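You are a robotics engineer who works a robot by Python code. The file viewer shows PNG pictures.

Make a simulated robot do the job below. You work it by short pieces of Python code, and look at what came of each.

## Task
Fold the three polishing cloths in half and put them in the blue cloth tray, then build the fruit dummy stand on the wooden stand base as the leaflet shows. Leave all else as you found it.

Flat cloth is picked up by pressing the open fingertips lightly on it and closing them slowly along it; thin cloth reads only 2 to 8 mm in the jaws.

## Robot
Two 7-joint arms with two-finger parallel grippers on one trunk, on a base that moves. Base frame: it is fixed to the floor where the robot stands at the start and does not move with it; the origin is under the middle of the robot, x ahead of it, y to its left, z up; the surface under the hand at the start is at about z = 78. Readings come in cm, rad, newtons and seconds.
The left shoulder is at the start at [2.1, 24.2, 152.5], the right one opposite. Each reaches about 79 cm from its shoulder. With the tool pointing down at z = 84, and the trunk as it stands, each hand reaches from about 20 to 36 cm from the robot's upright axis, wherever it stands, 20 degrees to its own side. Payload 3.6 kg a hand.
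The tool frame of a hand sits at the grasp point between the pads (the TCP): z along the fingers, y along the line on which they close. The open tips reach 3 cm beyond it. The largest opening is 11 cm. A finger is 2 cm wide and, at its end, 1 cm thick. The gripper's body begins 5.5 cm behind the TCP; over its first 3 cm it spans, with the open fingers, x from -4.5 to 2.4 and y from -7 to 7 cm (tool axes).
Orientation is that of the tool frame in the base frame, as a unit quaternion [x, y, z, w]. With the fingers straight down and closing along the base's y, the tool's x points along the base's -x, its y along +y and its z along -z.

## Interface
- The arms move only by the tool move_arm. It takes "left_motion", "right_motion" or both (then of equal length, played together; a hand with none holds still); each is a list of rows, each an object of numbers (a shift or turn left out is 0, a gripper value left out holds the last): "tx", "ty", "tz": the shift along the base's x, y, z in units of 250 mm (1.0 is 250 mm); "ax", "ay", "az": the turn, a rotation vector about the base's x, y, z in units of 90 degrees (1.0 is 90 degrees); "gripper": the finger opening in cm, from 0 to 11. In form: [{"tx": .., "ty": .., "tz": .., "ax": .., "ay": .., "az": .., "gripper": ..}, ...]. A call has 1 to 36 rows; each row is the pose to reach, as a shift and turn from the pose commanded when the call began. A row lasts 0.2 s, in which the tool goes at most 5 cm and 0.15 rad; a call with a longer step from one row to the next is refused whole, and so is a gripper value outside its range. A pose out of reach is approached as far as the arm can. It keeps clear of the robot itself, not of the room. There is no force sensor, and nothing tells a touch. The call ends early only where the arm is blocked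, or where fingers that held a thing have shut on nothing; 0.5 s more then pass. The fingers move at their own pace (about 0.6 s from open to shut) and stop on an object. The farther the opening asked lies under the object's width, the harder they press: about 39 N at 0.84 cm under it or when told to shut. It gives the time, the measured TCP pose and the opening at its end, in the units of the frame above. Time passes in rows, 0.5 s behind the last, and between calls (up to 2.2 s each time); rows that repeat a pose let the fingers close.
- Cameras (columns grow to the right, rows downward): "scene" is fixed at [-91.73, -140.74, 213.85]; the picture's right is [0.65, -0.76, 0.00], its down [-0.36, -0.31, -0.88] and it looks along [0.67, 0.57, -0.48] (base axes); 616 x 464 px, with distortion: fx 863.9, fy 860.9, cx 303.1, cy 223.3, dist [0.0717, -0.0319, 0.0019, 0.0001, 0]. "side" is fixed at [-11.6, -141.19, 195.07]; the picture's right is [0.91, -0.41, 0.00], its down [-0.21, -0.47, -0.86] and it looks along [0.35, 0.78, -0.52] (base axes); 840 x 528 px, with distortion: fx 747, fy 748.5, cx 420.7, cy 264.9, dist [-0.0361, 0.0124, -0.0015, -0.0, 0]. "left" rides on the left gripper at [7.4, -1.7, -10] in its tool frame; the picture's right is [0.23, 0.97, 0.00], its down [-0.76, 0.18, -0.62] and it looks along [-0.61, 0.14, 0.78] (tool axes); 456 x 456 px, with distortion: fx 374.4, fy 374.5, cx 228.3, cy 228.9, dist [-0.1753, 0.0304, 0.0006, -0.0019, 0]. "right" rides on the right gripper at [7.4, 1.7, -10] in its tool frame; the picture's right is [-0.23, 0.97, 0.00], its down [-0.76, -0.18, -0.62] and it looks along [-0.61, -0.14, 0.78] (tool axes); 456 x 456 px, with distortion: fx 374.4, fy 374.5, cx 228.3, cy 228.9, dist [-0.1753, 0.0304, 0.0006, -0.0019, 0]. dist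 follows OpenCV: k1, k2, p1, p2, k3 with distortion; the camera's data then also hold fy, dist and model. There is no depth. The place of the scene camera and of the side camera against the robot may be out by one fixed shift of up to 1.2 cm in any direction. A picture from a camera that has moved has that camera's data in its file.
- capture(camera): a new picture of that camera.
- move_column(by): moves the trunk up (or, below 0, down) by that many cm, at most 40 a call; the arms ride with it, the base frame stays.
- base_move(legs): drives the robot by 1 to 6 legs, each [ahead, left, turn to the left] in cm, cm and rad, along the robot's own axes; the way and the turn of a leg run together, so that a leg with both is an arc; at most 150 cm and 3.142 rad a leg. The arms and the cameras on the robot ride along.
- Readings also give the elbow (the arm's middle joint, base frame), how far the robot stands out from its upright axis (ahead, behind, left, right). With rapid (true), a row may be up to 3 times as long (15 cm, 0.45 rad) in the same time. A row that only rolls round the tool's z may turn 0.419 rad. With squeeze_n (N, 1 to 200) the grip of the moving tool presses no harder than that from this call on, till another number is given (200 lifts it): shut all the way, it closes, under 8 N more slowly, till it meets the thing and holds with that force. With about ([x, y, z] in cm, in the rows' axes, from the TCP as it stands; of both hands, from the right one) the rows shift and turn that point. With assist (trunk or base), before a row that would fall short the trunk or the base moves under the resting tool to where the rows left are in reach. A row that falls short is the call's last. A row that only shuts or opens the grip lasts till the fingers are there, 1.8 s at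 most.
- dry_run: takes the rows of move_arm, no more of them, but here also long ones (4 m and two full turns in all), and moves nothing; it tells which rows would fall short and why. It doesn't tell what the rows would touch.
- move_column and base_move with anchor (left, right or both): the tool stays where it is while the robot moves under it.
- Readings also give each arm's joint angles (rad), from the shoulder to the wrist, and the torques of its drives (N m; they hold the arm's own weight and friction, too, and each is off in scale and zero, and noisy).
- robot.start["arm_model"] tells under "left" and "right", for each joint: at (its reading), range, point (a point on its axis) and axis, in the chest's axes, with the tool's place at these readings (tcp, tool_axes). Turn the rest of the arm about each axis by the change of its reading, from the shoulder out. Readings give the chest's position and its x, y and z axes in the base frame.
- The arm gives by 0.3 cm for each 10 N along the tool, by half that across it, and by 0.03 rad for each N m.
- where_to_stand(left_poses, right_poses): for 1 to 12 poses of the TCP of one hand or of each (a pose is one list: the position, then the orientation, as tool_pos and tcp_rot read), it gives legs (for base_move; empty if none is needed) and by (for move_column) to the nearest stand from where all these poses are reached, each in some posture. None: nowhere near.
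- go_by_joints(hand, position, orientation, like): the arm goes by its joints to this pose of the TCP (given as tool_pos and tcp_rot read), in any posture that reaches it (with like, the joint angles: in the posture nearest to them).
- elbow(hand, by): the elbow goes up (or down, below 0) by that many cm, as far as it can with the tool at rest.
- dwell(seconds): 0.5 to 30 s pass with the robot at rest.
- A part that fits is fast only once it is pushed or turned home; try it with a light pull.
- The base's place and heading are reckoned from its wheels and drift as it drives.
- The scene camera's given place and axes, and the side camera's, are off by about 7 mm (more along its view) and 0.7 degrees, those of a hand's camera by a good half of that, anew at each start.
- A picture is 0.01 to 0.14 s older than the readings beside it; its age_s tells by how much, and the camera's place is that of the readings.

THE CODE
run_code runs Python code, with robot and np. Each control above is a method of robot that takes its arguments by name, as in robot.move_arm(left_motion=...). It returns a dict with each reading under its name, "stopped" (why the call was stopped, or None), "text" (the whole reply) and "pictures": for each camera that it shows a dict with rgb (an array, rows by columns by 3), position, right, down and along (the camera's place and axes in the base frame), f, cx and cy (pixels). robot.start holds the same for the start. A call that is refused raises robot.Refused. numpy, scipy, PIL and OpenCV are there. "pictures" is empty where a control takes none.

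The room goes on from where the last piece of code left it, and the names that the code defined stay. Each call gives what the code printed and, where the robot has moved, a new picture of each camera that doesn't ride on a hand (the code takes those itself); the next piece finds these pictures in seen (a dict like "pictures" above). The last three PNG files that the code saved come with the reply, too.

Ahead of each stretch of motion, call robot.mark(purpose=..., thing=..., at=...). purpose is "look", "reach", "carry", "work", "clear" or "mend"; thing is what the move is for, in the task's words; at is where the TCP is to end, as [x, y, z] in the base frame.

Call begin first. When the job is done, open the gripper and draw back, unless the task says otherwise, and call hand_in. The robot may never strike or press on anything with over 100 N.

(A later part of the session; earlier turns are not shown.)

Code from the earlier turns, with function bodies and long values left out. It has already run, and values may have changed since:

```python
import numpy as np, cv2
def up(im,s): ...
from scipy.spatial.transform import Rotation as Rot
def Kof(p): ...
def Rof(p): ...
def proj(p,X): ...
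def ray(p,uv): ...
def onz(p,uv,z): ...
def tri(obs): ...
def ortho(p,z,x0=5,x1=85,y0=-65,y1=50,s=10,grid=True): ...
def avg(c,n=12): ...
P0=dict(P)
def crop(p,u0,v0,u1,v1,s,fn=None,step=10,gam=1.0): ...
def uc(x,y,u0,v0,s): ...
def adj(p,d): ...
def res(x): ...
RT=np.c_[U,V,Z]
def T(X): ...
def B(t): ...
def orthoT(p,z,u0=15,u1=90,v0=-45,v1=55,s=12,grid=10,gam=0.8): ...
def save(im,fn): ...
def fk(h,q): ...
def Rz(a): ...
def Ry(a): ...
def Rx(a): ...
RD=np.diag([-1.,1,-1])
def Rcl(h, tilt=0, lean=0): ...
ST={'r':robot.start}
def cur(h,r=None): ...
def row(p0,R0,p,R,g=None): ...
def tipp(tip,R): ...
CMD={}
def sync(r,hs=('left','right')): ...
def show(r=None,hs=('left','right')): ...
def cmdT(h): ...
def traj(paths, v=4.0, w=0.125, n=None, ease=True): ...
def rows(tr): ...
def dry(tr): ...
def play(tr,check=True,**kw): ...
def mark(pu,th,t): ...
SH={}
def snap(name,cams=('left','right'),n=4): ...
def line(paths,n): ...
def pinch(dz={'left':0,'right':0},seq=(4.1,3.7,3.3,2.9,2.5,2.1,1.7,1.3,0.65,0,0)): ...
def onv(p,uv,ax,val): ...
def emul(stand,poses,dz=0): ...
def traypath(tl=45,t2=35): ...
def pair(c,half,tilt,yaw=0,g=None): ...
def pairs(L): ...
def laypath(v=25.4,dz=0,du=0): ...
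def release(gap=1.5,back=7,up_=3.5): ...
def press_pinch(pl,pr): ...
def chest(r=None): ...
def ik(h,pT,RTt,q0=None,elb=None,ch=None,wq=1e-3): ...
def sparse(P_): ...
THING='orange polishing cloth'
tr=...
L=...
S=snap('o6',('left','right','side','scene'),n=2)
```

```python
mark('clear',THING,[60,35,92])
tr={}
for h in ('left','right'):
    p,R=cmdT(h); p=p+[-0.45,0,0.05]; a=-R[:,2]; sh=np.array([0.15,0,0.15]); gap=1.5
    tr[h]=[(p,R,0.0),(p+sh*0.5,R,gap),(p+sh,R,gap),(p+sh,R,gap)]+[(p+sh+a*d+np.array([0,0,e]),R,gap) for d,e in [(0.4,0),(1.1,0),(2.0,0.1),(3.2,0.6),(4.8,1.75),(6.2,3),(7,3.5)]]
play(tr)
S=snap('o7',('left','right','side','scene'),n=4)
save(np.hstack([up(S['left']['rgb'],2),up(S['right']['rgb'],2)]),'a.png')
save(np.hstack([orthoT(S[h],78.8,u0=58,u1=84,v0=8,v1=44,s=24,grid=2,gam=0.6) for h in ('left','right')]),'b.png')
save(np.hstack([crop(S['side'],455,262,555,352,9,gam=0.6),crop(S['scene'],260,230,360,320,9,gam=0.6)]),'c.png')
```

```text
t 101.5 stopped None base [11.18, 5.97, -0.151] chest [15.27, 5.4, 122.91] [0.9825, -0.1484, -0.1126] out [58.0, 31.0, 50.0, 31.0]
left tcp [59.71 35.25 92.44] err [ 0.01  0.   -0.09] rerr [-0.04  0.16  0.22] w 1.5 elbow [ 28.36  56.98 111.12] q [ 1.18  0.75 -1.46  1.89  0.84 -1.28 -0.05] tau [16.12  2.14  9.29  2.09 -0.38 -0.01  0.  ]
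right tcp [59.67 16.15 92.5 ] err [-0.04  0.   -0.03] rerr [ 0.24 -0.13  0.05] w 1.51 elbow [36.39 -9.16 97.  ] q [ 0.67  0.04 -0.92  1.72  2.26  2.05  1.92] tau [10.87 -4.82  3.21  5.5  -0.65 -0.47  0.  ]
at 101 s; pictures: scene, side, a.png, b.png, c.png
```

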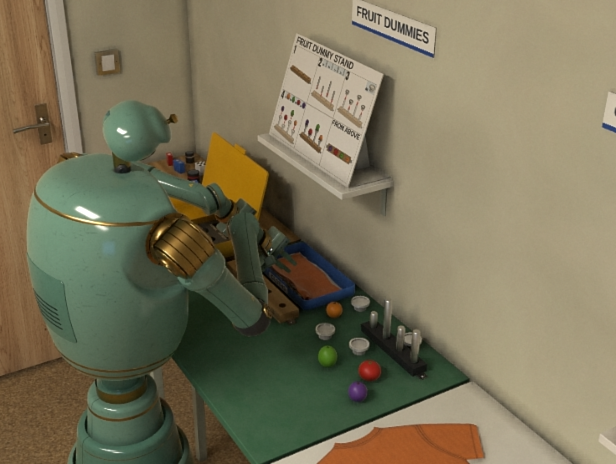

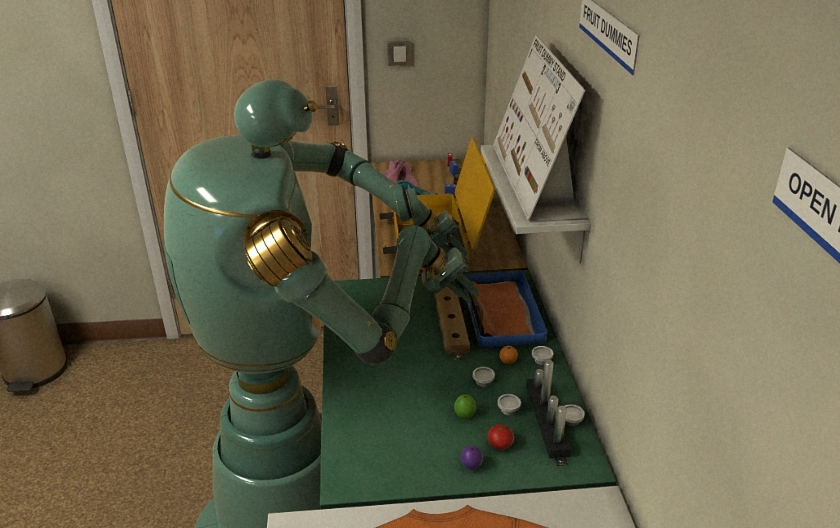

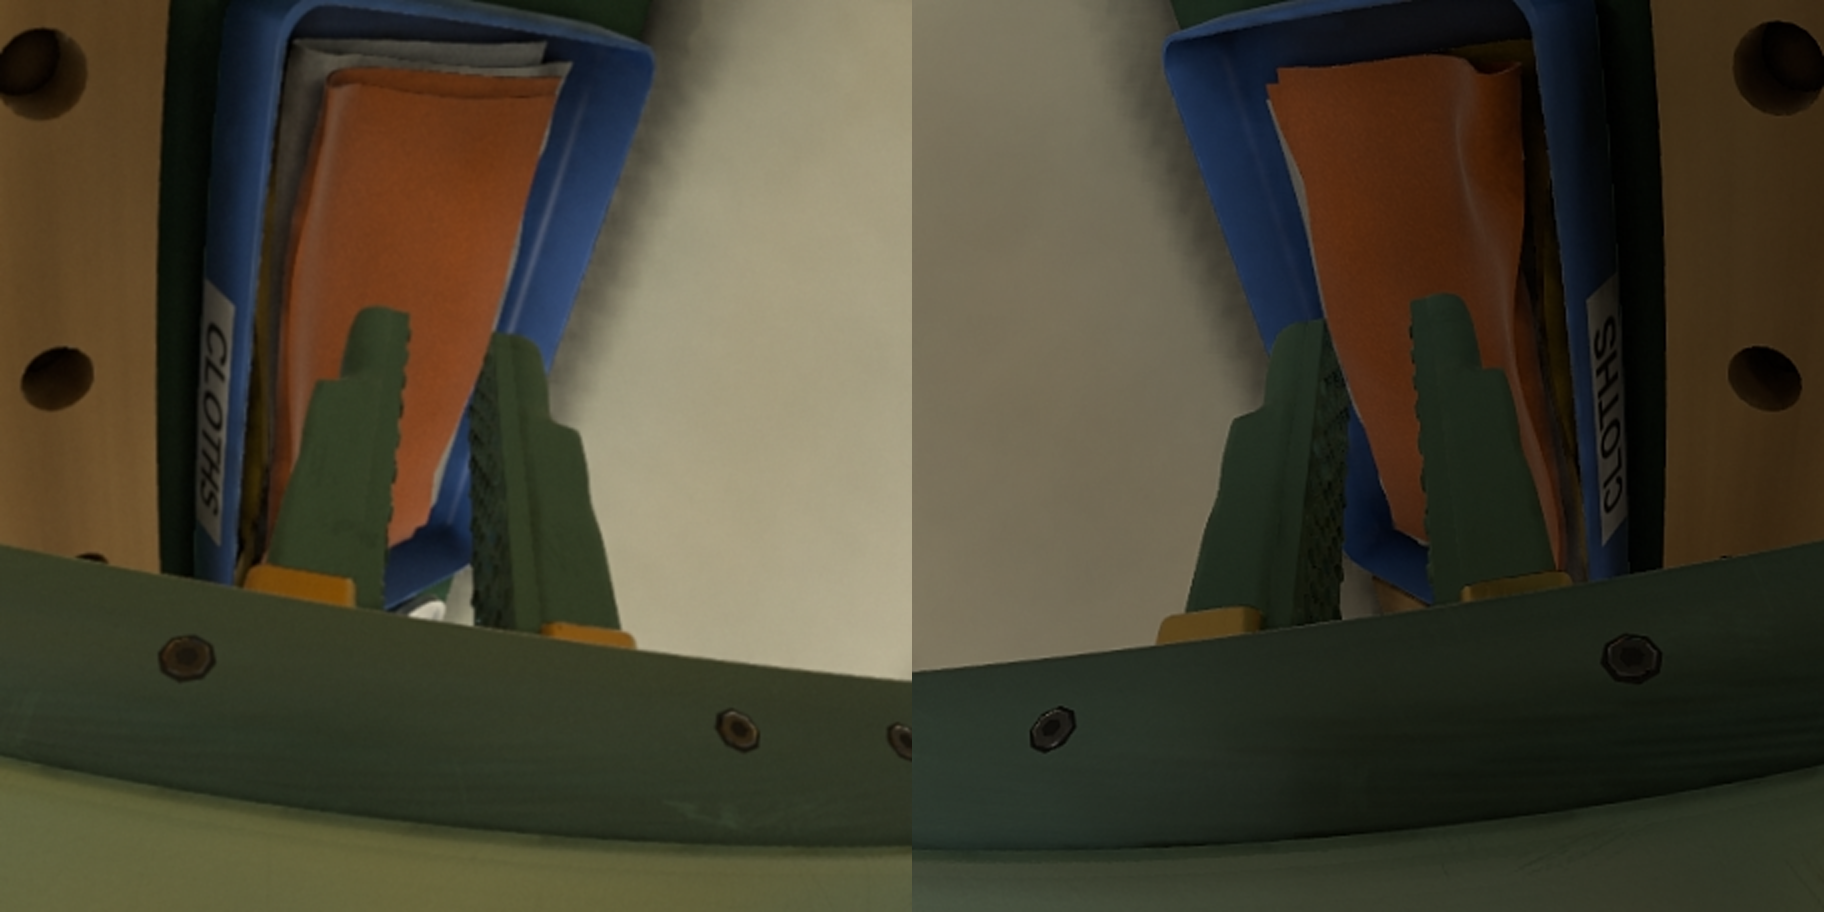

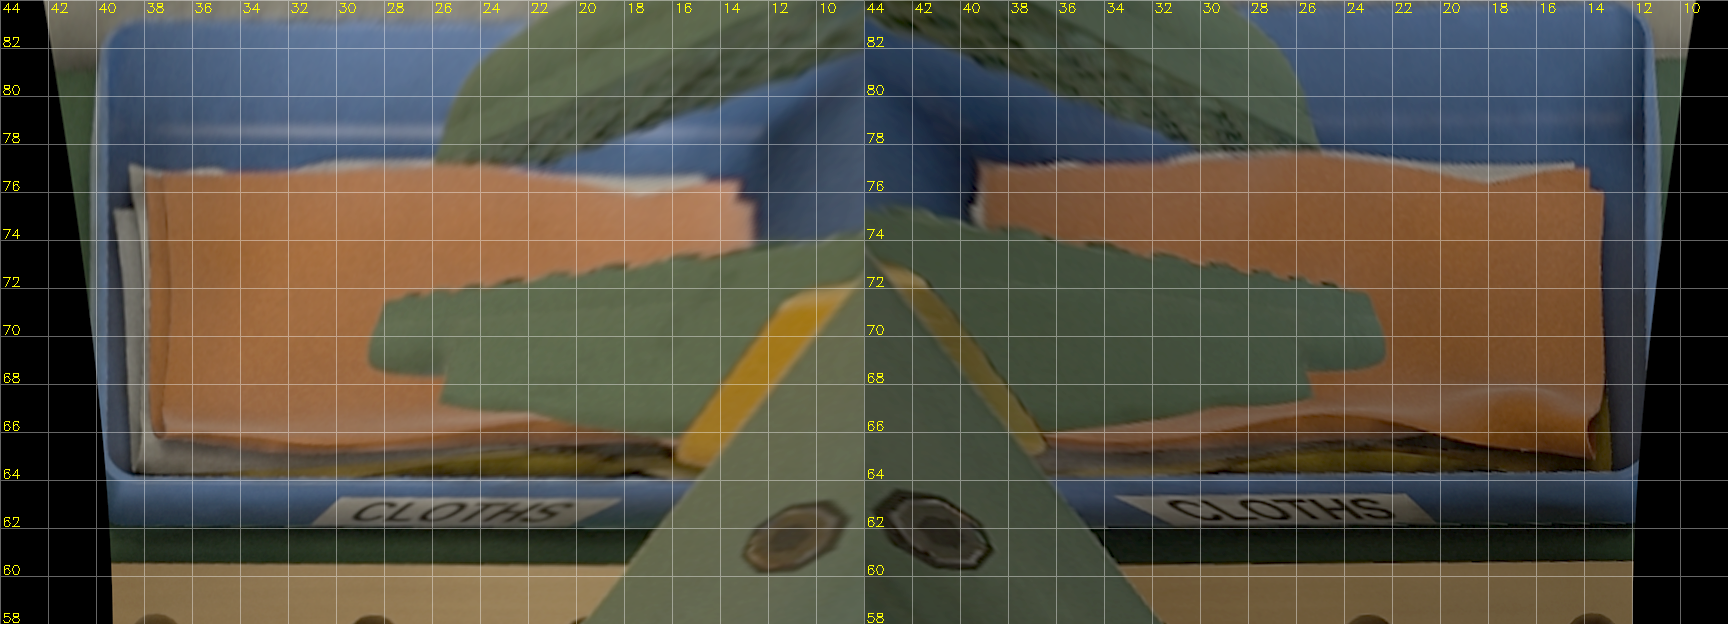

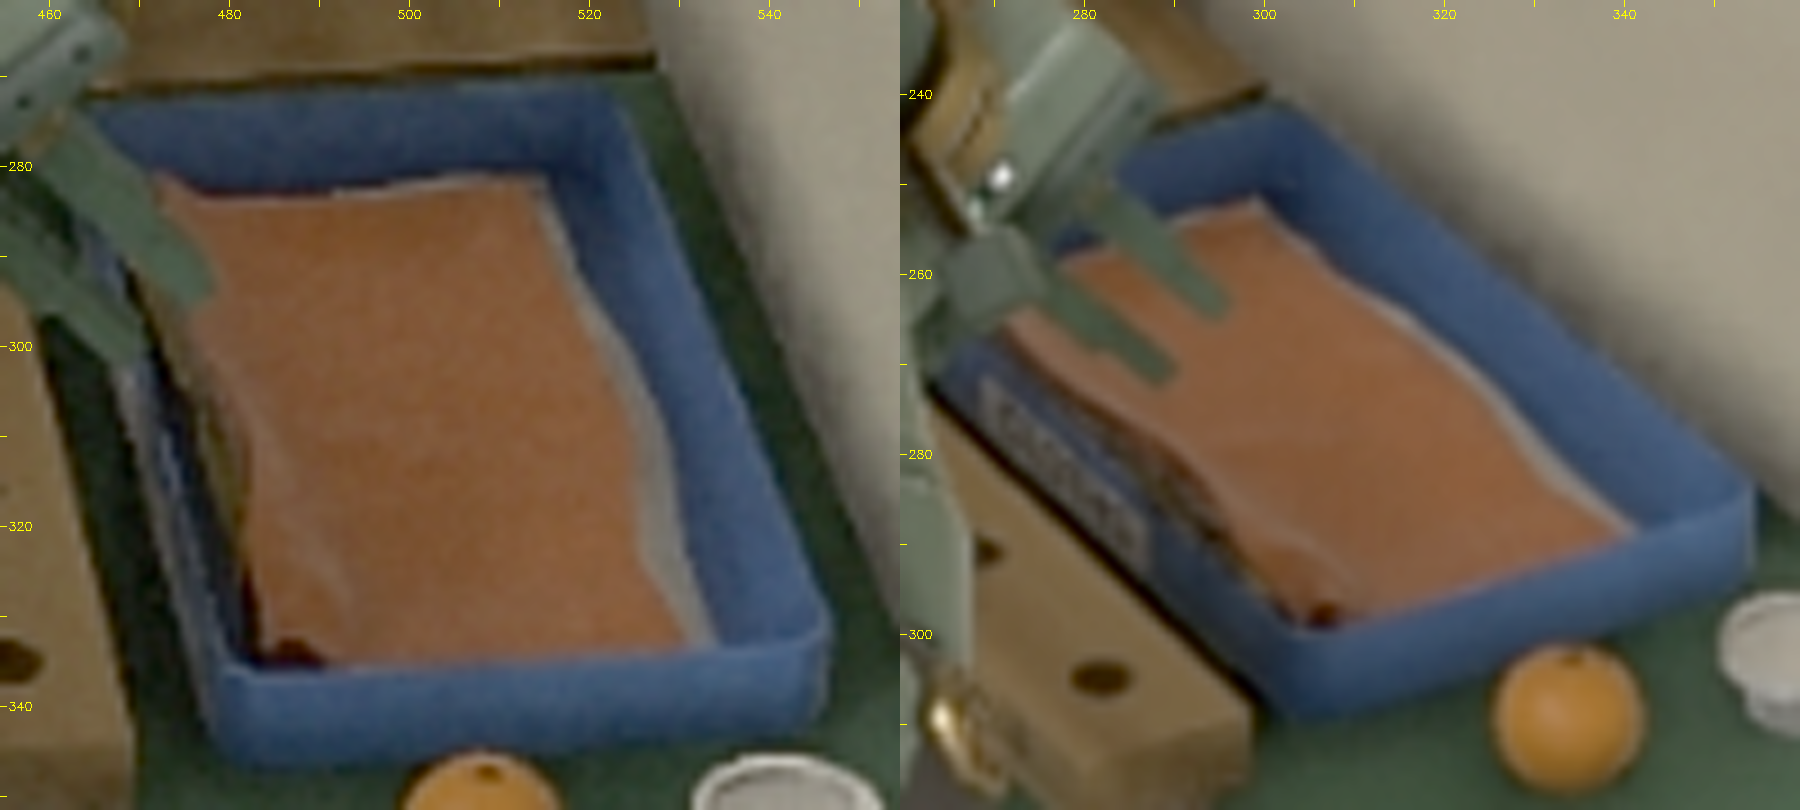

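```python
def Rtop(yaw=0,tilt=55): return Rz(yaw)@Ry(-tilt)@Rz(180)@RD
OFF=np.array([-0.55,0,0])
HV={1:38.56,2:30.13,3:21.72,4:13.32}; HY={1:20,2:10,3:10,4:10}
def back(p,R,d): return np.array(p,float)-d*R[:,2]
def chk(L):
    print(sparse({'right':L})); q=None
    for k in L:
        q,e,el,wr=ik('right',k[0],k[1],q,wq=0.02); print('   ',np.array(k[0]),q,round(e,2),el)
R0=Rtop(0,55)
g=[73.1,-25.3,88]
L=[([60,-5,95],Rz(-30)@R0),(back(g,R0,7),R0),(g,R0),([73.1,-25.3,92],R0),([62,-10,98],R0),([56.7,38.5,93],Rtop(20)),([56.7,38.5,88],Rtop(20)),
   ([73.1,-7,83.7],R0),([56.7,30,84],Rtop(10)),([77.5,-17,81.2],Rtop(0,48)),([55,38.5,96],Rtop(20,48)),([75.7,4.5,81.2],Rtop(0,48)),([55,21.7,100],Rtop(10,48)),([53.5,-27.8,81.2],Rtop(-10,48)),([55,38.5,100],Rtop(20,48))]
chk(L)
print(sparse({'left':[([50,45,99],Rcl('left',40)),([42,54,101],Rcl('left',35))]}))
```

```text
Traceback (most recent call last):
  File "code51", line 14, in <module>
    chk(L)
    ~~~^^^
  File "code51", line 7, in chk
    print(sparse({'right':L})); q=None
          ~~~~~~^^^^^^^^^^^^^
  File "code43", line 3, in sparse
    return robot.dry_run(**{h+'_motion':[row(*CMD[h],B(k[0]),RT@k[1]) for k in P_[h]] for h in P_})['text']
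           ~~~~~~~~~~~~~^^^^^^^^^^^^^^^^^^^^^^^^^^^^^^^^^^^^^^^^^^^^^^^^^^^^^^^^^^^^^^^^^^^^^^^^^^^
Refused: row 13 goes too far
at 101 s; pictures: scene, side
```

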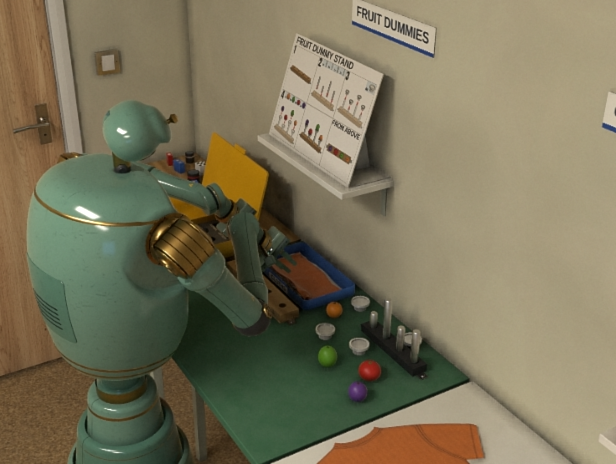

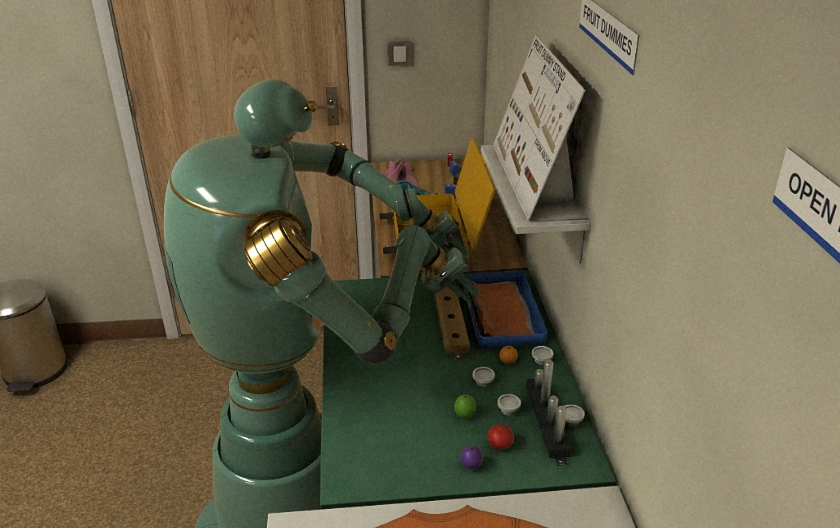

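```python
chk(L[:9]); chk(L[:2]+L[9:13]); chk(L[:2]+L[13:])
print(sparse({'left':[([50,45,99],Rcl('left',40)),([42,54,101],Rcl('left',35))]}))
```

```text
right hand would fall short: row 2, 3, 4, 5, 6, 7 (row 2: joint 5 at its end (1 is at the shoulder); short by 6.1 cm and 0.14 rad; another posture of the arm reaches the last pose; with assist the robot looks for a place from which the rows are in reach)
    [60 -5 95] [ 1.18  0.66 -1.58  2.05  2.34  2.55  0.96] 0.0 [ 44.71 -25.82 110.  ]
    [ 67.37 -25.3   92.02] [ 1.86  1.23 -2.49  1.88  2.85  0.8   1.81] 0.0 [ 36.09 -39.6  122.58]
    [ 73.1 -25.3  88. ] [ 1.66  1.03 -2.38  1.55  2.83  0.65  2.02] 0.0 [ 40.81 -35.65 120.15]
    [ 73.1 -25.3  92. ] [ 1.87  1.05 -2.56  1.65  2.85  0.67  2.05] 0.51 [ 40.47 -36.11 123.49]
    [ 62 -10  98] [ 1.28  1.11 -1.64  2.26  2.85  1.54  1.19] 0.0 [ 38.53 -36.91 116.08]
    [56.7 38.5 93. ] [ 1.18 -0.37 -1.63  1.01  2.85  1.47  1.08] 0.0 [ 40.51   4.74 109.07]
    [56.7 38.5 88. ] [ 1.03 -0.39 -1.57  0.88  2.73  1.32  1.11] 0.38 [ 37.97   4.87 105.85]
    [73.1 -7.  83.7] [ 0.96  0.71 -1.41  1.48  2.83  1.06  1.28] 0.0 [ 41.16 -27.91 106.12]
    [56.7 30.  84. ] [ 0.96 -0.2  -1.62  1.1   2.57  1.57  1.19] 0.0 [ 39.28  -0.5  102.71]
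right hand would fall short: row 2, 3, 4, 5 (row 2: joint 5 at its end (1 is at the shoulder); short by 6.1 cm and 0.14 rad; another posture of the arm reaches the last pose; with assist the robot looks for a place from which the rows are in reach)
    [60 -5 95] [ 1.18  0.66 -1.58  2.05  2.34  2.55  0.96] 0.0 [ 44.71 -25.82 110.  ]
    [ 67.37 -25.3   92.02] [ 1.86  1.23 -2.49  1.88  2.85  0.8   1.81] 0.0 [ 36.09 -39.6  122.58]
    [ 77.5 -17.   81.2] [ 1.54  0.61 -2.56  1.18  2.85  0.53  2.46] 1.65 [ 47.37 -24.98 116.6 ]
    [55.  38.5 96. ] [ 1.17 -0.37 -1.46  1.11  2.85  1.64  0.85] 0.0 [ 40.61   4.75 109.24]
    [75.7  4.5 81.2] [ 0.87  0.27 -1.06  1.08  2.85  1.08  0.9 ] 0.0 [ 41.7  -15.21 101.3 ]
    [ 55.   21.7 100. ] [ 1.3   0.11 -1.54  1.85  2.74  2.17  0.84] 0.0 [ 47.63  -8.9  111.04]
right hand would fall short: row 2, 3, 4 (row 2: joint 5 at its end (1 is at the shoulder); short by 6.1 cm and 0.14 rad; the last pose is in reach with the trunk moved by -10.0 cm; with assist the robot looks for a place from which the rows are in reach)
    [60 -5 95] [ 1.18  0.66 -1.58  2.05  2.34  2.55  0.96] 0.0 [ 44.71 -25.82 110.  ]
    [ 67.37 -25.3   92.02] [ 1.86  1.23 -2.49  1.88  2.85  0.8   1.81] 0.0 [ 36.09 -39.6  122.58]
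    [ 53.5 -27.8  81.2] [ 1.51  1.25 -2.56  2.    2.5   1.17  2.04] 0.0 [ 34.77 -40.06 118.38]
    [ 55.   38.5 100. ] [ 1.23 -0.37 -1.41  1.17  2.85  1.75  0.77] 0.0 [ 41.52   4.78 110.87]
every row is in reach
at 101 s; pictures: scene, side
```

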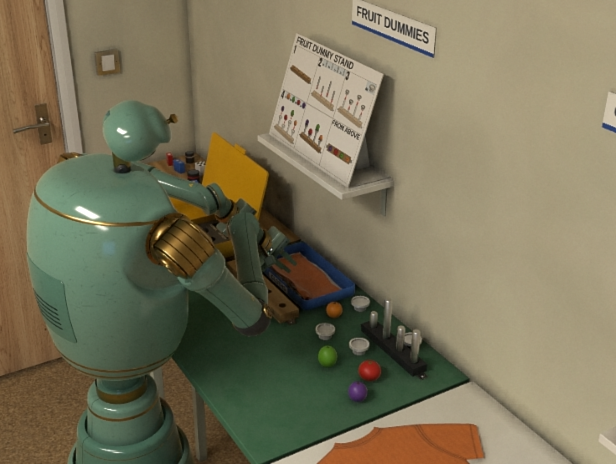

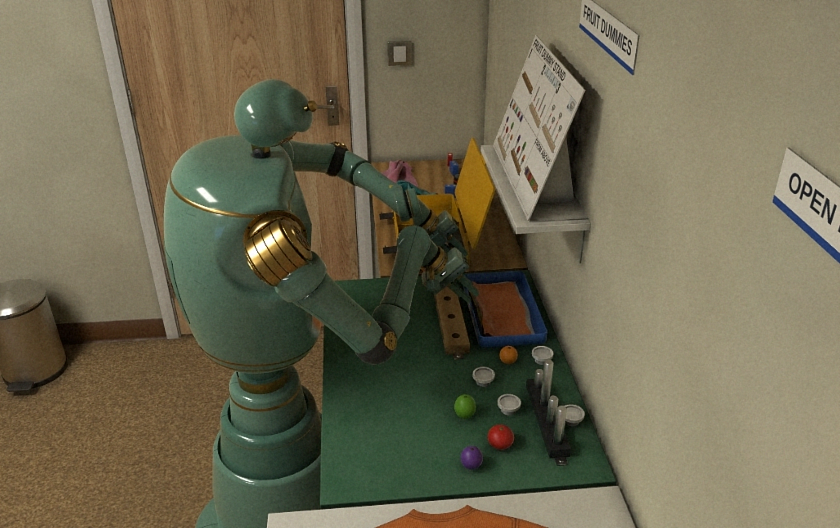

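```python
qB=[0.8,0.5,-1.0,1.5,-0.8,-1.5,-1.0]
for seed in ([0.8,0.5,-1.0,1.5,-0.8,-1.3,0],[0.8,0.5,-1.0,1.5,1.5,-1.3,0],[0.8,0.5,-1.0,1.5,-2,-1.3,2],[0.8,0.5,-1.0,1.5,-2.5,1.3,0]):
    print('seed',seed)
    q=seed
    for k in L[1:]:
        q,e,el,wr=ik('right',k[0],k[1],q,elb=106,wq=0.005); print('   ',np.array(k[0]),q,round(e,2),el)
```

```text
seed [0.8, 0.5, -1.0, 1.5, -0.8, -1.3, 0]
    [ 67.37 -25.3   92.02] [ 0.12  1.03 -0.26  1.88  0.53 -0.9  -2.02] 0.0 [ 26.39 -38.81 106.  ]
    [ 73.1 -25.3  88. ] [ 0.46  0.99 -0.63  1.55  0.45 -0.72 -2.  ] 0.0 [ 31.82 -36.53 106.  ]
    [ 73.1 -25.3  92. ] [ 0.41  0.99 -0.47  1.65  0.59 -0.84 -2.11] 0.0 [ 31.18 -36.88 106.  ]
    [ 62 -10  98] [ 0.56  0.96 -0.79  2.26  0.59 -1.62 -1.45] 0.0 [ 33.31 -35.63 106.  ]
    [56.7 38.5 93. ] [ 1.03 -0.38 -1.41  1.01  0.34 -1.47 -1.38] 0.0 [ 38.41   4.55 106.  ]
    [56.7 38.5 88. ] [ 1.03 -0.39 -1.57  0.88  0.33 -1.32 -1.29] 0.38 [ 37.98   4.87 105.86]
    [73.1 -7.  83.7] [ 0.95  0.71 -1.4   1.48  0.26 -1.06 -1.29] 0.0 [ 41.08 -27.9  106.  ]
    [56.7 30.  84. ] [ 1.11 -0.23 -1.85  1.1   0.57 -1.57 -0.86] 0.0 [ 41.43   0.57 106.  ]
    [ 77.5 -17.   81.2] [ 0.89  0.75 -1.2   1.18  0.48 -0.69 -1.82] 0.0 [ 40.12 -29.28 106.  ]
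    [55.  38.5 96. ] [ 1.05 -0.39 -1.31  1.11  0.54 -1.66 -1.43] 0.01 [ 38.79   4.93 106.88]
    [75.7  4.5 81.2] [ 1.1   0.33 -1.54  1.08  0.49 -1.05 -1.35] 0.0 [ 45.26 -16.13 106.  ]
    [ 55.   21.7 100. ] [ 1.1   0.09 -1.35  1.85  0.98 -2.26 -0.94] 0.0 [ 44.97  -8.63 106.  ]
    [ 53.5 -27.8  81.2] [-0.39  0.99 -0.18  2.    0.11 -0.93 -1.55] 0.0 [ 17.66 -39.86 106.  ]
    [ 55.   38.5 100. ] [ 1.11 -0.39 -1.28  1.17  0.64 -1.77 -1.41] 0.03 [ 39.79   5.08 108.43]
seed [0.8, 0.5, -1.0, 1.5, 1.5, -1.3, 0]
    [ 67.37 -25.3   92.02] [ 0.12  1.03 -0.26  1.88  0.53 -0.9  -2.02] 0.0 [ 26.39 -38.81 106.  ]
    [ 73.1 -25.3  88. ] [ 0.46  0.99 -0.63  1.55  0.45 -0.72 -2.  ] 0.0 [ 31.82 -36.53 106.  ]
    [ 73.1 -25.3  92. ] [ 0.41  0.99 -0.47  1.65  0.59 -0.84 -2.11] 0.0 [ 31.18 -36.88 106.  ]
    [ 62 -10  98] [ 0.56  0.96 -0.79  2.26  0.59 -1.62 -1.45] 0.0 [ 33.31 -35.63 106.  ]
    [56.7 38.5 93. ] [ 1.03 -0.38 -1.41  1.01  0.34 -1.47 -1.38] 0.0 [ 38.41   4.55 106.  ]
    [56.7 38.5 88. ] [ 1.03 -0.39 -1.57  0.88  0.33 -1.32 -1.29] 0.38 [ 37.98   4.87 105.86]
    [73.1 -7.  83.7] [ 0.95  0.71 -1.4   1.48  0.26 -1.06 -1.29] 0.0 [ 41.08 -27.9  106.  ]
    [56.7 30.  84. ] [ 1.11 -0.23 -1.85  1.1   0.57 -1.57 -0.86] 0.0 [ 41.43   0.57 106.  ]
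    [ 77.5 -17.   81.2] [ 0.89  0.75 -1.2   1.18  0.48 -0.69 -1.82] 0.0 [ 40.12 -29.28 106.  ]
    [55.  38.5 96. ] [ 1.05 -0.39 -1.31  1.11  0.54 -1.66 -1.43] 0.01 [ 38.79   4.93 106.88]
    [75.7  4.5 81.2] [ 1.1   0.33 -1.54  1.08  0.49 -1.05 -1.35] 0.0 [ 45.26 -16.13 106.  ]
    [ 55.   21.7 100. ] [ 1.1   0.09 -1.35  1.85  0.98 -2.26 -0.94] 0.0 [ 44.97  -8.63 106.  ]
    [ 53.5 -27.8  81.2] [-0.39  0.99 -0.18  2.    0.11 -0.93 -1.55] 0.0 [ 17.66 -39.86 106.  ]
    [ 55.   38.5 100. ] [ 1.11 -0.39 -1.28  1.17  0.64 -1.77 -1.41] 0.03 [ 39.79   5.08 108.43]
seed [0.8, 0.5, -1.0, 1.5, -2, -1.3, 2]
    [ 67.37 -25.3   92.02] [ 0.05  0.87 -0.02  1.84 -2.85  0.9   0.24] 1.79 [ 24.73 -36.44 102.31]
    [ 73.1 -25.3  88. ] [ 0.31  0.8  -0.25  1.52 -2.85  0.76  0.26] 1.22 [ 29.87 -33.64 101.47]
    [ 73.1 -25.3  92. ] [ 0.4   0.98 -0.42  1.62 -2.85  0.81  0.46] 1.1 [ 31.07 -36.87 105.91]
    [ 62 -10  98] [ 2.19  0.79 -2.56  2.18 -2.85  1.18  1.66] 4.71 [ 43.7  -30.32 131.72]
    [56.7 38.5 93. ] [ 1.56 -0.39 -2.08  1.11 -2.85  1.25  1.49] 1.82 [ 43.41   5.5  117.78]
    [56.7 38.5 88. ] [ 1.45 -0.39 -2.13  1.02 -2.85  1.14  1.52] 2.96 [ 42.79   5.32 114.87]
    [73.1 -7.  83.7] [ 1.69  0.39 -2.56  1.4  -2.85  0.86  1.95] 3.97 [ 49.77 -18.33 120.47]
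    [56.7 30.  84. ] [ 1.49 -0.39 -2.38  1.15 -2.85  1.32  1.82] 1.37 [ 43.15   4.96 115.15]
    [ 77.5 -17.   81.2] [ 1.11  0.78 -1.56  1.15 -2.85  0.6   1.12] 1.09 [ 42.5  -29.28 109.57]
    [55.  38.5 96. ] [ 1.55 -0.39 -1.92  1.13 -2.85  1.42  1.28] 0.47 [ 43.32   5.67 117.95]
    [75.7  4.5 81.2] [ 1.46  0.2  -2.31  1.07 -2.85  0.87  1.79] 0.05 [ 48.97 -12.07 113.99]
    [ 55.   21.7 100. ] [ 1.86 -0.02 -2.05  1.85 -2.85  1.68  1.6 ] 0.09 [ 48.8   -4.87 126.72]
    [ 53.5 -27.8  81.2] [-0.21 -0.01  0.61  1.95 -2.85  0.96 -0.65] 2.52 [ 11.56 -15.98  92.37]
    [ 55.   38.5 100. ] [ 1.61 -0.39 -1.84  1.17 -2.85  1.51  1.2 ] 0.04 [ 43.6    5.68 119.79]
seed [0.8, 0.5, -1.0, 1.5, -2.5, 1.3, 0]
    [ 67.37 -25.3   92.02] [ 0.05  0.87 -0.02  1.84 -2.85  0.9   0.24] 1.79 [ 24.73 -36.44 102.31]
    [ 73.1 -25.3  88. ] [ 0.31  0.8  -0.25  1.52 -2.85  0.76  0.26] 1.22 [ 29.87 -33.64 101.47]
    [ 73.1 -25.3  92. ] [ 0.4   0.98 -0.42  1.62 -2.85  0.81  0.46] 1.1 [ 31.07 -36.87 105.91]
    [ 62 -10  98] [ 2.19  0.79 -2.56  2.18 -2.85  1.18  1.66] 4.71 [ 43.7  -30.32 131.72]
    [56.7 38.5 93. ] [ 1.56 -0.39 -2.08  1.11 -2.85  1.25  1.49] 1.82 [ 43.41   5.5  117.78]
    [56.7 38.5 88. ] [ 1.45 -0.39 -2.13  1.02 -2.85  1.14  1.52] 2.96 [ 42.79   5.32 114.87]
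    [73.1 -7.  83.7] [ 1.69  0.39 -2.56  1.4  -2.85  0.86  1.95] 3.97 [ 49.77 -18.33 120.47]
    [56.7 30.  84. ] [ 1.49 -0.39 -2.38  1.15 -2.85  1.32  1.82] 1.37 [ 43.15   4.96 115.15]
    [ 77.5 -17.   81.2] [ 1.11  0.78 -1.56  1.15 -2.85  0.6   1.12] 1.09 [ 42.5  -29.28 109.57]
    [55.  38.5 96. ] [ 1.55 -0.39 -1.92  1.13 -2.85  1.42  1.28] 0.47 [ 43.32   5.67 117.95]
    [75.7  4.5 81.2] [ 1.46  0.2  -2.31  1.07 -2.85  0.87  1.79] 0.05 [ 48.97 -12.07 113.99]
    [ 55.   21.7 100. ] [ 1.86 -0.02 -2.05  1.85 -2.85  1.68  1.6 ] 0.09 [ 48.8   -4.87 126.72]
    [ 53.5 -27.8  81.2] [-0.21 -0.01  0.61  1.95 -2.85  0.96 -0.65] 2.52 [ 11.56 -15.98  92.37]
    [ 55.   38.5 100. ] [ 1.61 -0.39 -1.84  1.17 -2.85  1.51  1.2 ] 0.04 [ 43.6    5.68 119.79]
at 101 s; pictures: none, as the robot has not moved
```

```python
TP=np.array([[0,0,3],[0,3,3],[0,-3,3],[-4.5,5.5,-5.5],[-4.5,-5.5,-5.5],[2.4,5.5,-5.5],[2.4,-5.5,-5.5],[10,1.7,-10],[9,1.7,-13]])
def simj(h,q0,q1,n=11):
    c,C=chest()
    for a in np.linspace(0,1,n):
        p,R,pts=fk(h,np.array(q0)*(1-a)+np.array(q1)*a); W=T((TP@R.T+p)@C.T+c)
        print(round(a,1),'tcp',T(C@p+c),'min',W.min(0),'max',W.max(0),'elb',T(C@pts[3]+c))
q0=ST['r']['right_joint angles']
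for tgt,e in (([60,-25.3,97],108),([67.4,-25.3,92],108)):
    q1,_,el,_=ik('right',tgt,R0,[0.12,1.03,-0.26,1.88,0.53,-0.9,-2.02],elb=e); print(q1,el)
    simj('right',q0,q1)
print(ik('right',[56.7,38.5,88],Rtop(40),[1,-0.3,-1.4,1,0.3,-1.4,-1.3],elb=106))
```

```text
[-0.32  1.06  0.17  2.23  0.61 -1.06 -1.96] [ 20.13 -41.03 108.  ]
0.0 tcp [59.57 16.18 92.54] min [49.62  6.14 88.3 ] max [ 63.81  20.66 101.02] elb [36.34 -9.11 97.04]
0.1 tcp [65.12  9.32 95.02] min [54.47  0.62 91.33] max [ 69.12  16.35 104.08] elb [ 34.54 -12.88  95.57]
0.2 tcp [68.01  2.8  98.76] min [55.82 -2.34 93.41] max [ 71.55  10.44 108.72] elb [ 32.48 -16.69  94.67]
0.3 tcp [ 68.49  -2.01 102.83] min [54.56 -7.81 96.52] max [ 71.86   4.48 111.59] elb [ 30.26 -20.48  94.39]
0.4 tcp [ 67.31  -4.5  105.95] min [ 52.68 -11.5   97.45] max [ 70.92   2.54 109.65] elb [ 28.01 -24.18  94.75]
0.5 tcp [ 65.35  -5.19 106.96] min [ 51.77 -11.97  99.27] max [ 69.35   1.84 110.82] elb [ 25.85 -27.72  95.74]
0.6 tcp [ 63.37  -5.51 105.41] min [ 52.21 -14.33  94.12] max [ 67.54  -1.77 109.69] elb [ 23.9  -31.05  97.32]
0.7 tcp [ 61.77  -7.13 101.9 ] min [ 53.12 -16.94  91.85] max [ 65.74  -3.15 108.2 ] elb [ 22.27 -34.09  99.44]
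0.8 tcp [ 60.72 -11.2   98.03] min [ 52.11 -25.76  93.75] max [ 64.19  -9.25 105.82] elb [ 21.05 -36.8  102.  ]
0.9 tcp [ 60.18 -17.68  95.84] min [ 52.25 -29.13  92.18] max [ 63.08 -12.86 105.44] elb [ 20.33 -39.12 104.9 ]
1.0 tcp [ 60.  -25.3  97. ] min [ 52.91 -30.8   95.28] max [ 62.45 -19.8  111.83] elb [ 20.13 -41.03 108.  ]
[ 0.17  1.11 -0.37  1.88  0.49 -0.87 -1.9 ] [ 27.28 -39.75 108.  ]
0.0 tcp [59.57 16.18 92.54] min [49.62  6.14 88.3 ] max [ 63.81  20.66 101.02] elb [36.34 -9.11 97.04]
0.1 tcp [65.6  10.13 95.46] min [54.81  1.66 91.67] max [ 69.56  17.3  104.56] elb [ 35.75 -12.72  96.31]
0.2 tcp [68.96  5.1  99.6 ] min [56.51 -0.16 94.15] max [ 72.41  12.53 109.48] elb [ 34.96 -16.33  95.97]
0.3 tcp [ 70.     1.99 103.6 ] min [55.68 -4.38 96.76] max [ 73.26   8.22 111.73] elb [ 34.01 -19.91  96.06]
0.4 tcp [ 69.47   0.82 106.07] min [54.43 -6.49 97.59] max [ 73.02   7.24 109.67] elb [ 32.96 -23.39  96.57]
0.5 tcp [ 68.26   0.73 106.03] min [54.52 -6.56 98.32] max [ 72.27   6.42 110.07] elb [ 31.86 -26.74  97.51]
0.6 tcp [ 67.13   0.21 103.33] min [56.31 -8.67 91.9 ] max [ 71.35   4.1  107.54] elb [ 30.76 -29.9   98.87]
0.7 tcp [66.52 -2.25 98.82] min [ 57.74 -13.06  89.16] max [ 70.5    1.71 105.37] elb [ 29.7  -32.82 100.63]
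0.8 tcp [66.53 -7.58 94.16] min [ 57.88 -22.47  90.04] max [ 69.94  -5.67 101.97] elb [ 28.74 -35.46 102.77]
0.9 tcp [ 66.95 -15.66  91.34] min [ 59.08 -27.15  87.67] max [ 69.78 -10.96 101.1 ] elb [ 27.92 -37.78 105.24]
1.0 tcp [ 67.4 -25.3  92. ] min [ 60.31 -30.8   90.28] max [ 69.85 -19.8  106.83] elb [ 27.28 -39.75 108.  ]
(array([ 1.09, -0.23, -1.62,  1.06,  0.36, -1.01, -1.59]), np.float64(4.646199835556824e-08), array([ 41.38,   0.65, 106.  ]), array([44.77, 28.51, 98.9 ]))
at 101 s; pictures: none, as the robot has not moved
```

```python
mark('clear','orange polishing cloth',[42,54,101])
play(traj({'left':[([50,44,99],Rcl('left',40),6),([42,54,101],Rcl('left',35),11)]}))
q1,_,el,_=ik('right',[60,-25.3,97],R0,[0.12,1.03,-0.26,1.88,0.53,-0.9,-2.02],elb=108)
mark('reach','rod for hole 1 of the fruit dummy stand',[73.1,-25.3,88])
r=robot.go_by_joints(hand='right',position=[float(x) for x in B([60,-25.3,97])],orientation=[float(x) for x in Rot.from_matrix(RT@R0).as_quat()],like=[float(x) for x in q1])
ST['r']=r; CMD['right']=(B([60,-25.3,97]),RT@R0); show()
S=snap('a0',('left','right'))
save(np.hstack([up(S['left']['rgb'],2),up(S['right']['rgb'],2)]),'a.png')
```

```text
t 103.6 stopped None base [11.18, 5.97, -0.151] chest [15.25, 5.41, 122.91] [0.9825, -0.1485, -0.1124] out [55.0, 31.0, 62.0, 31.0]
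left tcp [ 41.97  54.06 100.99] err [-0.03  0.06 -0.01] rerr [-0.03  0.07  0.2 ] w 11.0 elbow [  5.1   65.01 123.21] q [ 1.21  1.66 -1.36  2.32  1.3  -0.99 -0.62] tau [ 6.09  4.35  8.53  0.93 -0.21  0.12  0.1 ]
t 107.8 stopped None base [11.18, 5.97, -0.151] chest [15.24, 5.39, 122.9] [0.9825, -0.1484, -0.1124] out [48.0, 31.0, 62.0, 60.0]
left tcp [ 42.01  54.   100.95] err [ 0.01 -0.   -0.05] rerr [0.15 0.08 0.16] w 11.0 elbow [  5.2   65.04 123.19] q [ 1.21  1.66 -1.36  2.32  1.3  -0.99 -0.61] tau [ 6.07  4.51  8.25  0.42 -0.26  0.24  0.06]
right tcp [ 60.   -25.35  97.07] err [-0.   -0.05  0.07] rerr [-0.05 -0.06  0.21] w 1.51 elbow [ 20.52 -41.7  109.3 ] q [-0.35  1.1   0.17  2.23  0.59 -1.03 -1.92] tau [ 3.51  8.93  6.2   3.9  -0.53  0.15  0.04]
at 108 s; pictures: scene, side, a.png
```

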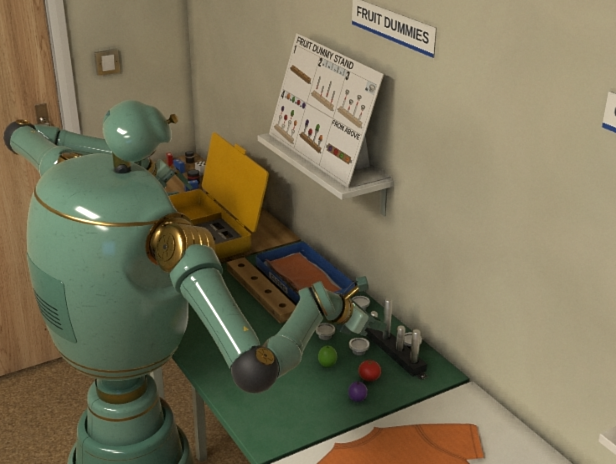

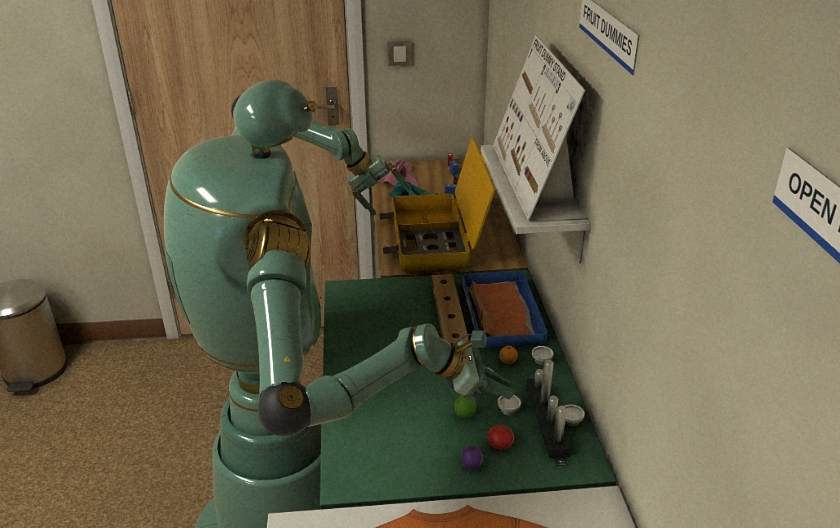

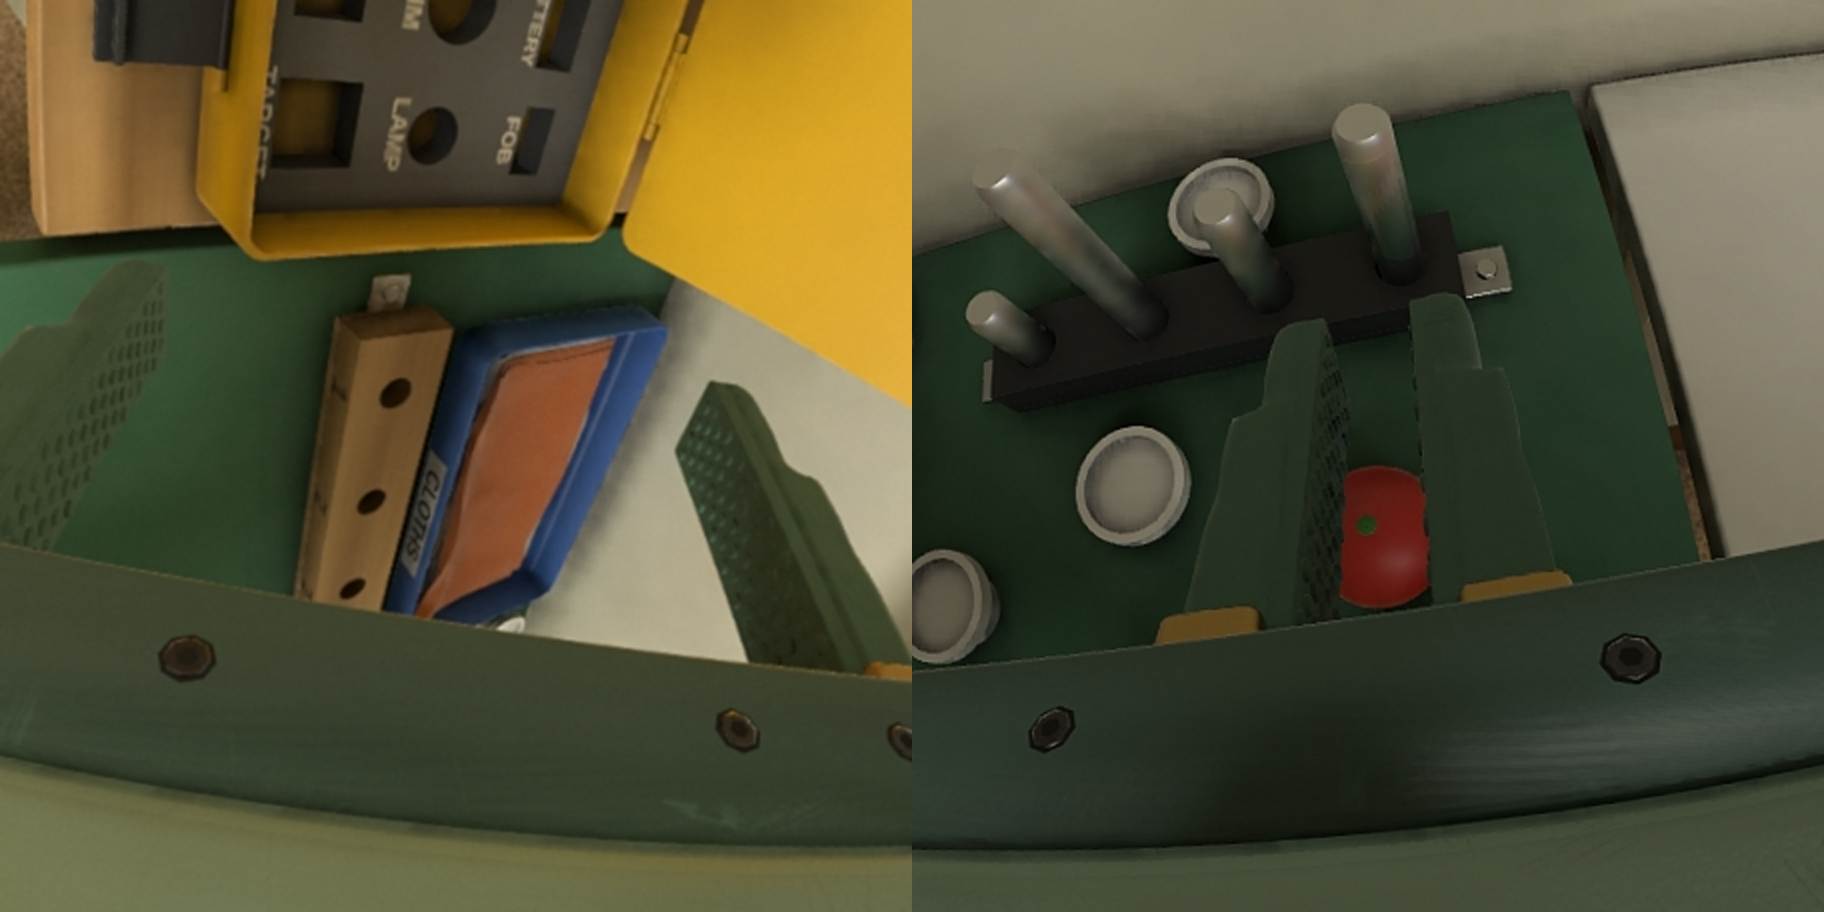

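```python
save(np.hstack([crop(P0['right'],70,165,130,240,12,gam=0.6),crop(P0['right'],350,110,410,185,12,gam=0.6)]),'a.png')
save(crop(SH['o0']['right'],150,125,310,225,10,gam=0.6),'b.png')
save(crop(S['right'],10,30,320,290,5.5,gam=0.55),'c.png')
def cam_in_tool(p):
    t,R=p['tool']; q=dict(p); q['position']=R.T@(p['position']-t)
    for k in ('right','down','along'): q[k]=R.T@p[k]
    return q
for nm in ('a0','o0','s1'):
    q=cam_in_tool(SH[nm]['right']); print(np.round(q['position'],3),Rof(q).round(4).tolist())
```

```text
[  7.33   1.72 -10.09] [[-0.2268, 0.9739, -0.0005], [-0.7614, -0.1776, -0.6236], [-0.6074, -0.1411, 0.7818]]
[ 7.35  1.77 -9.99] [[-0.229, 0.9734, -0.0006], [-0.7611, -0.1794, -0.6236], [-0.607, -0.1423, 0.7819]]
[  7.41   1.7  -10.04] [[-0.2261, 0.9741, 0.0009], [-0.7629, -0.1765, -0.6219], [-0.6057, -0.1413, 0.7831]]
at 108 s; pictures: a.png, b.png, c.png
```

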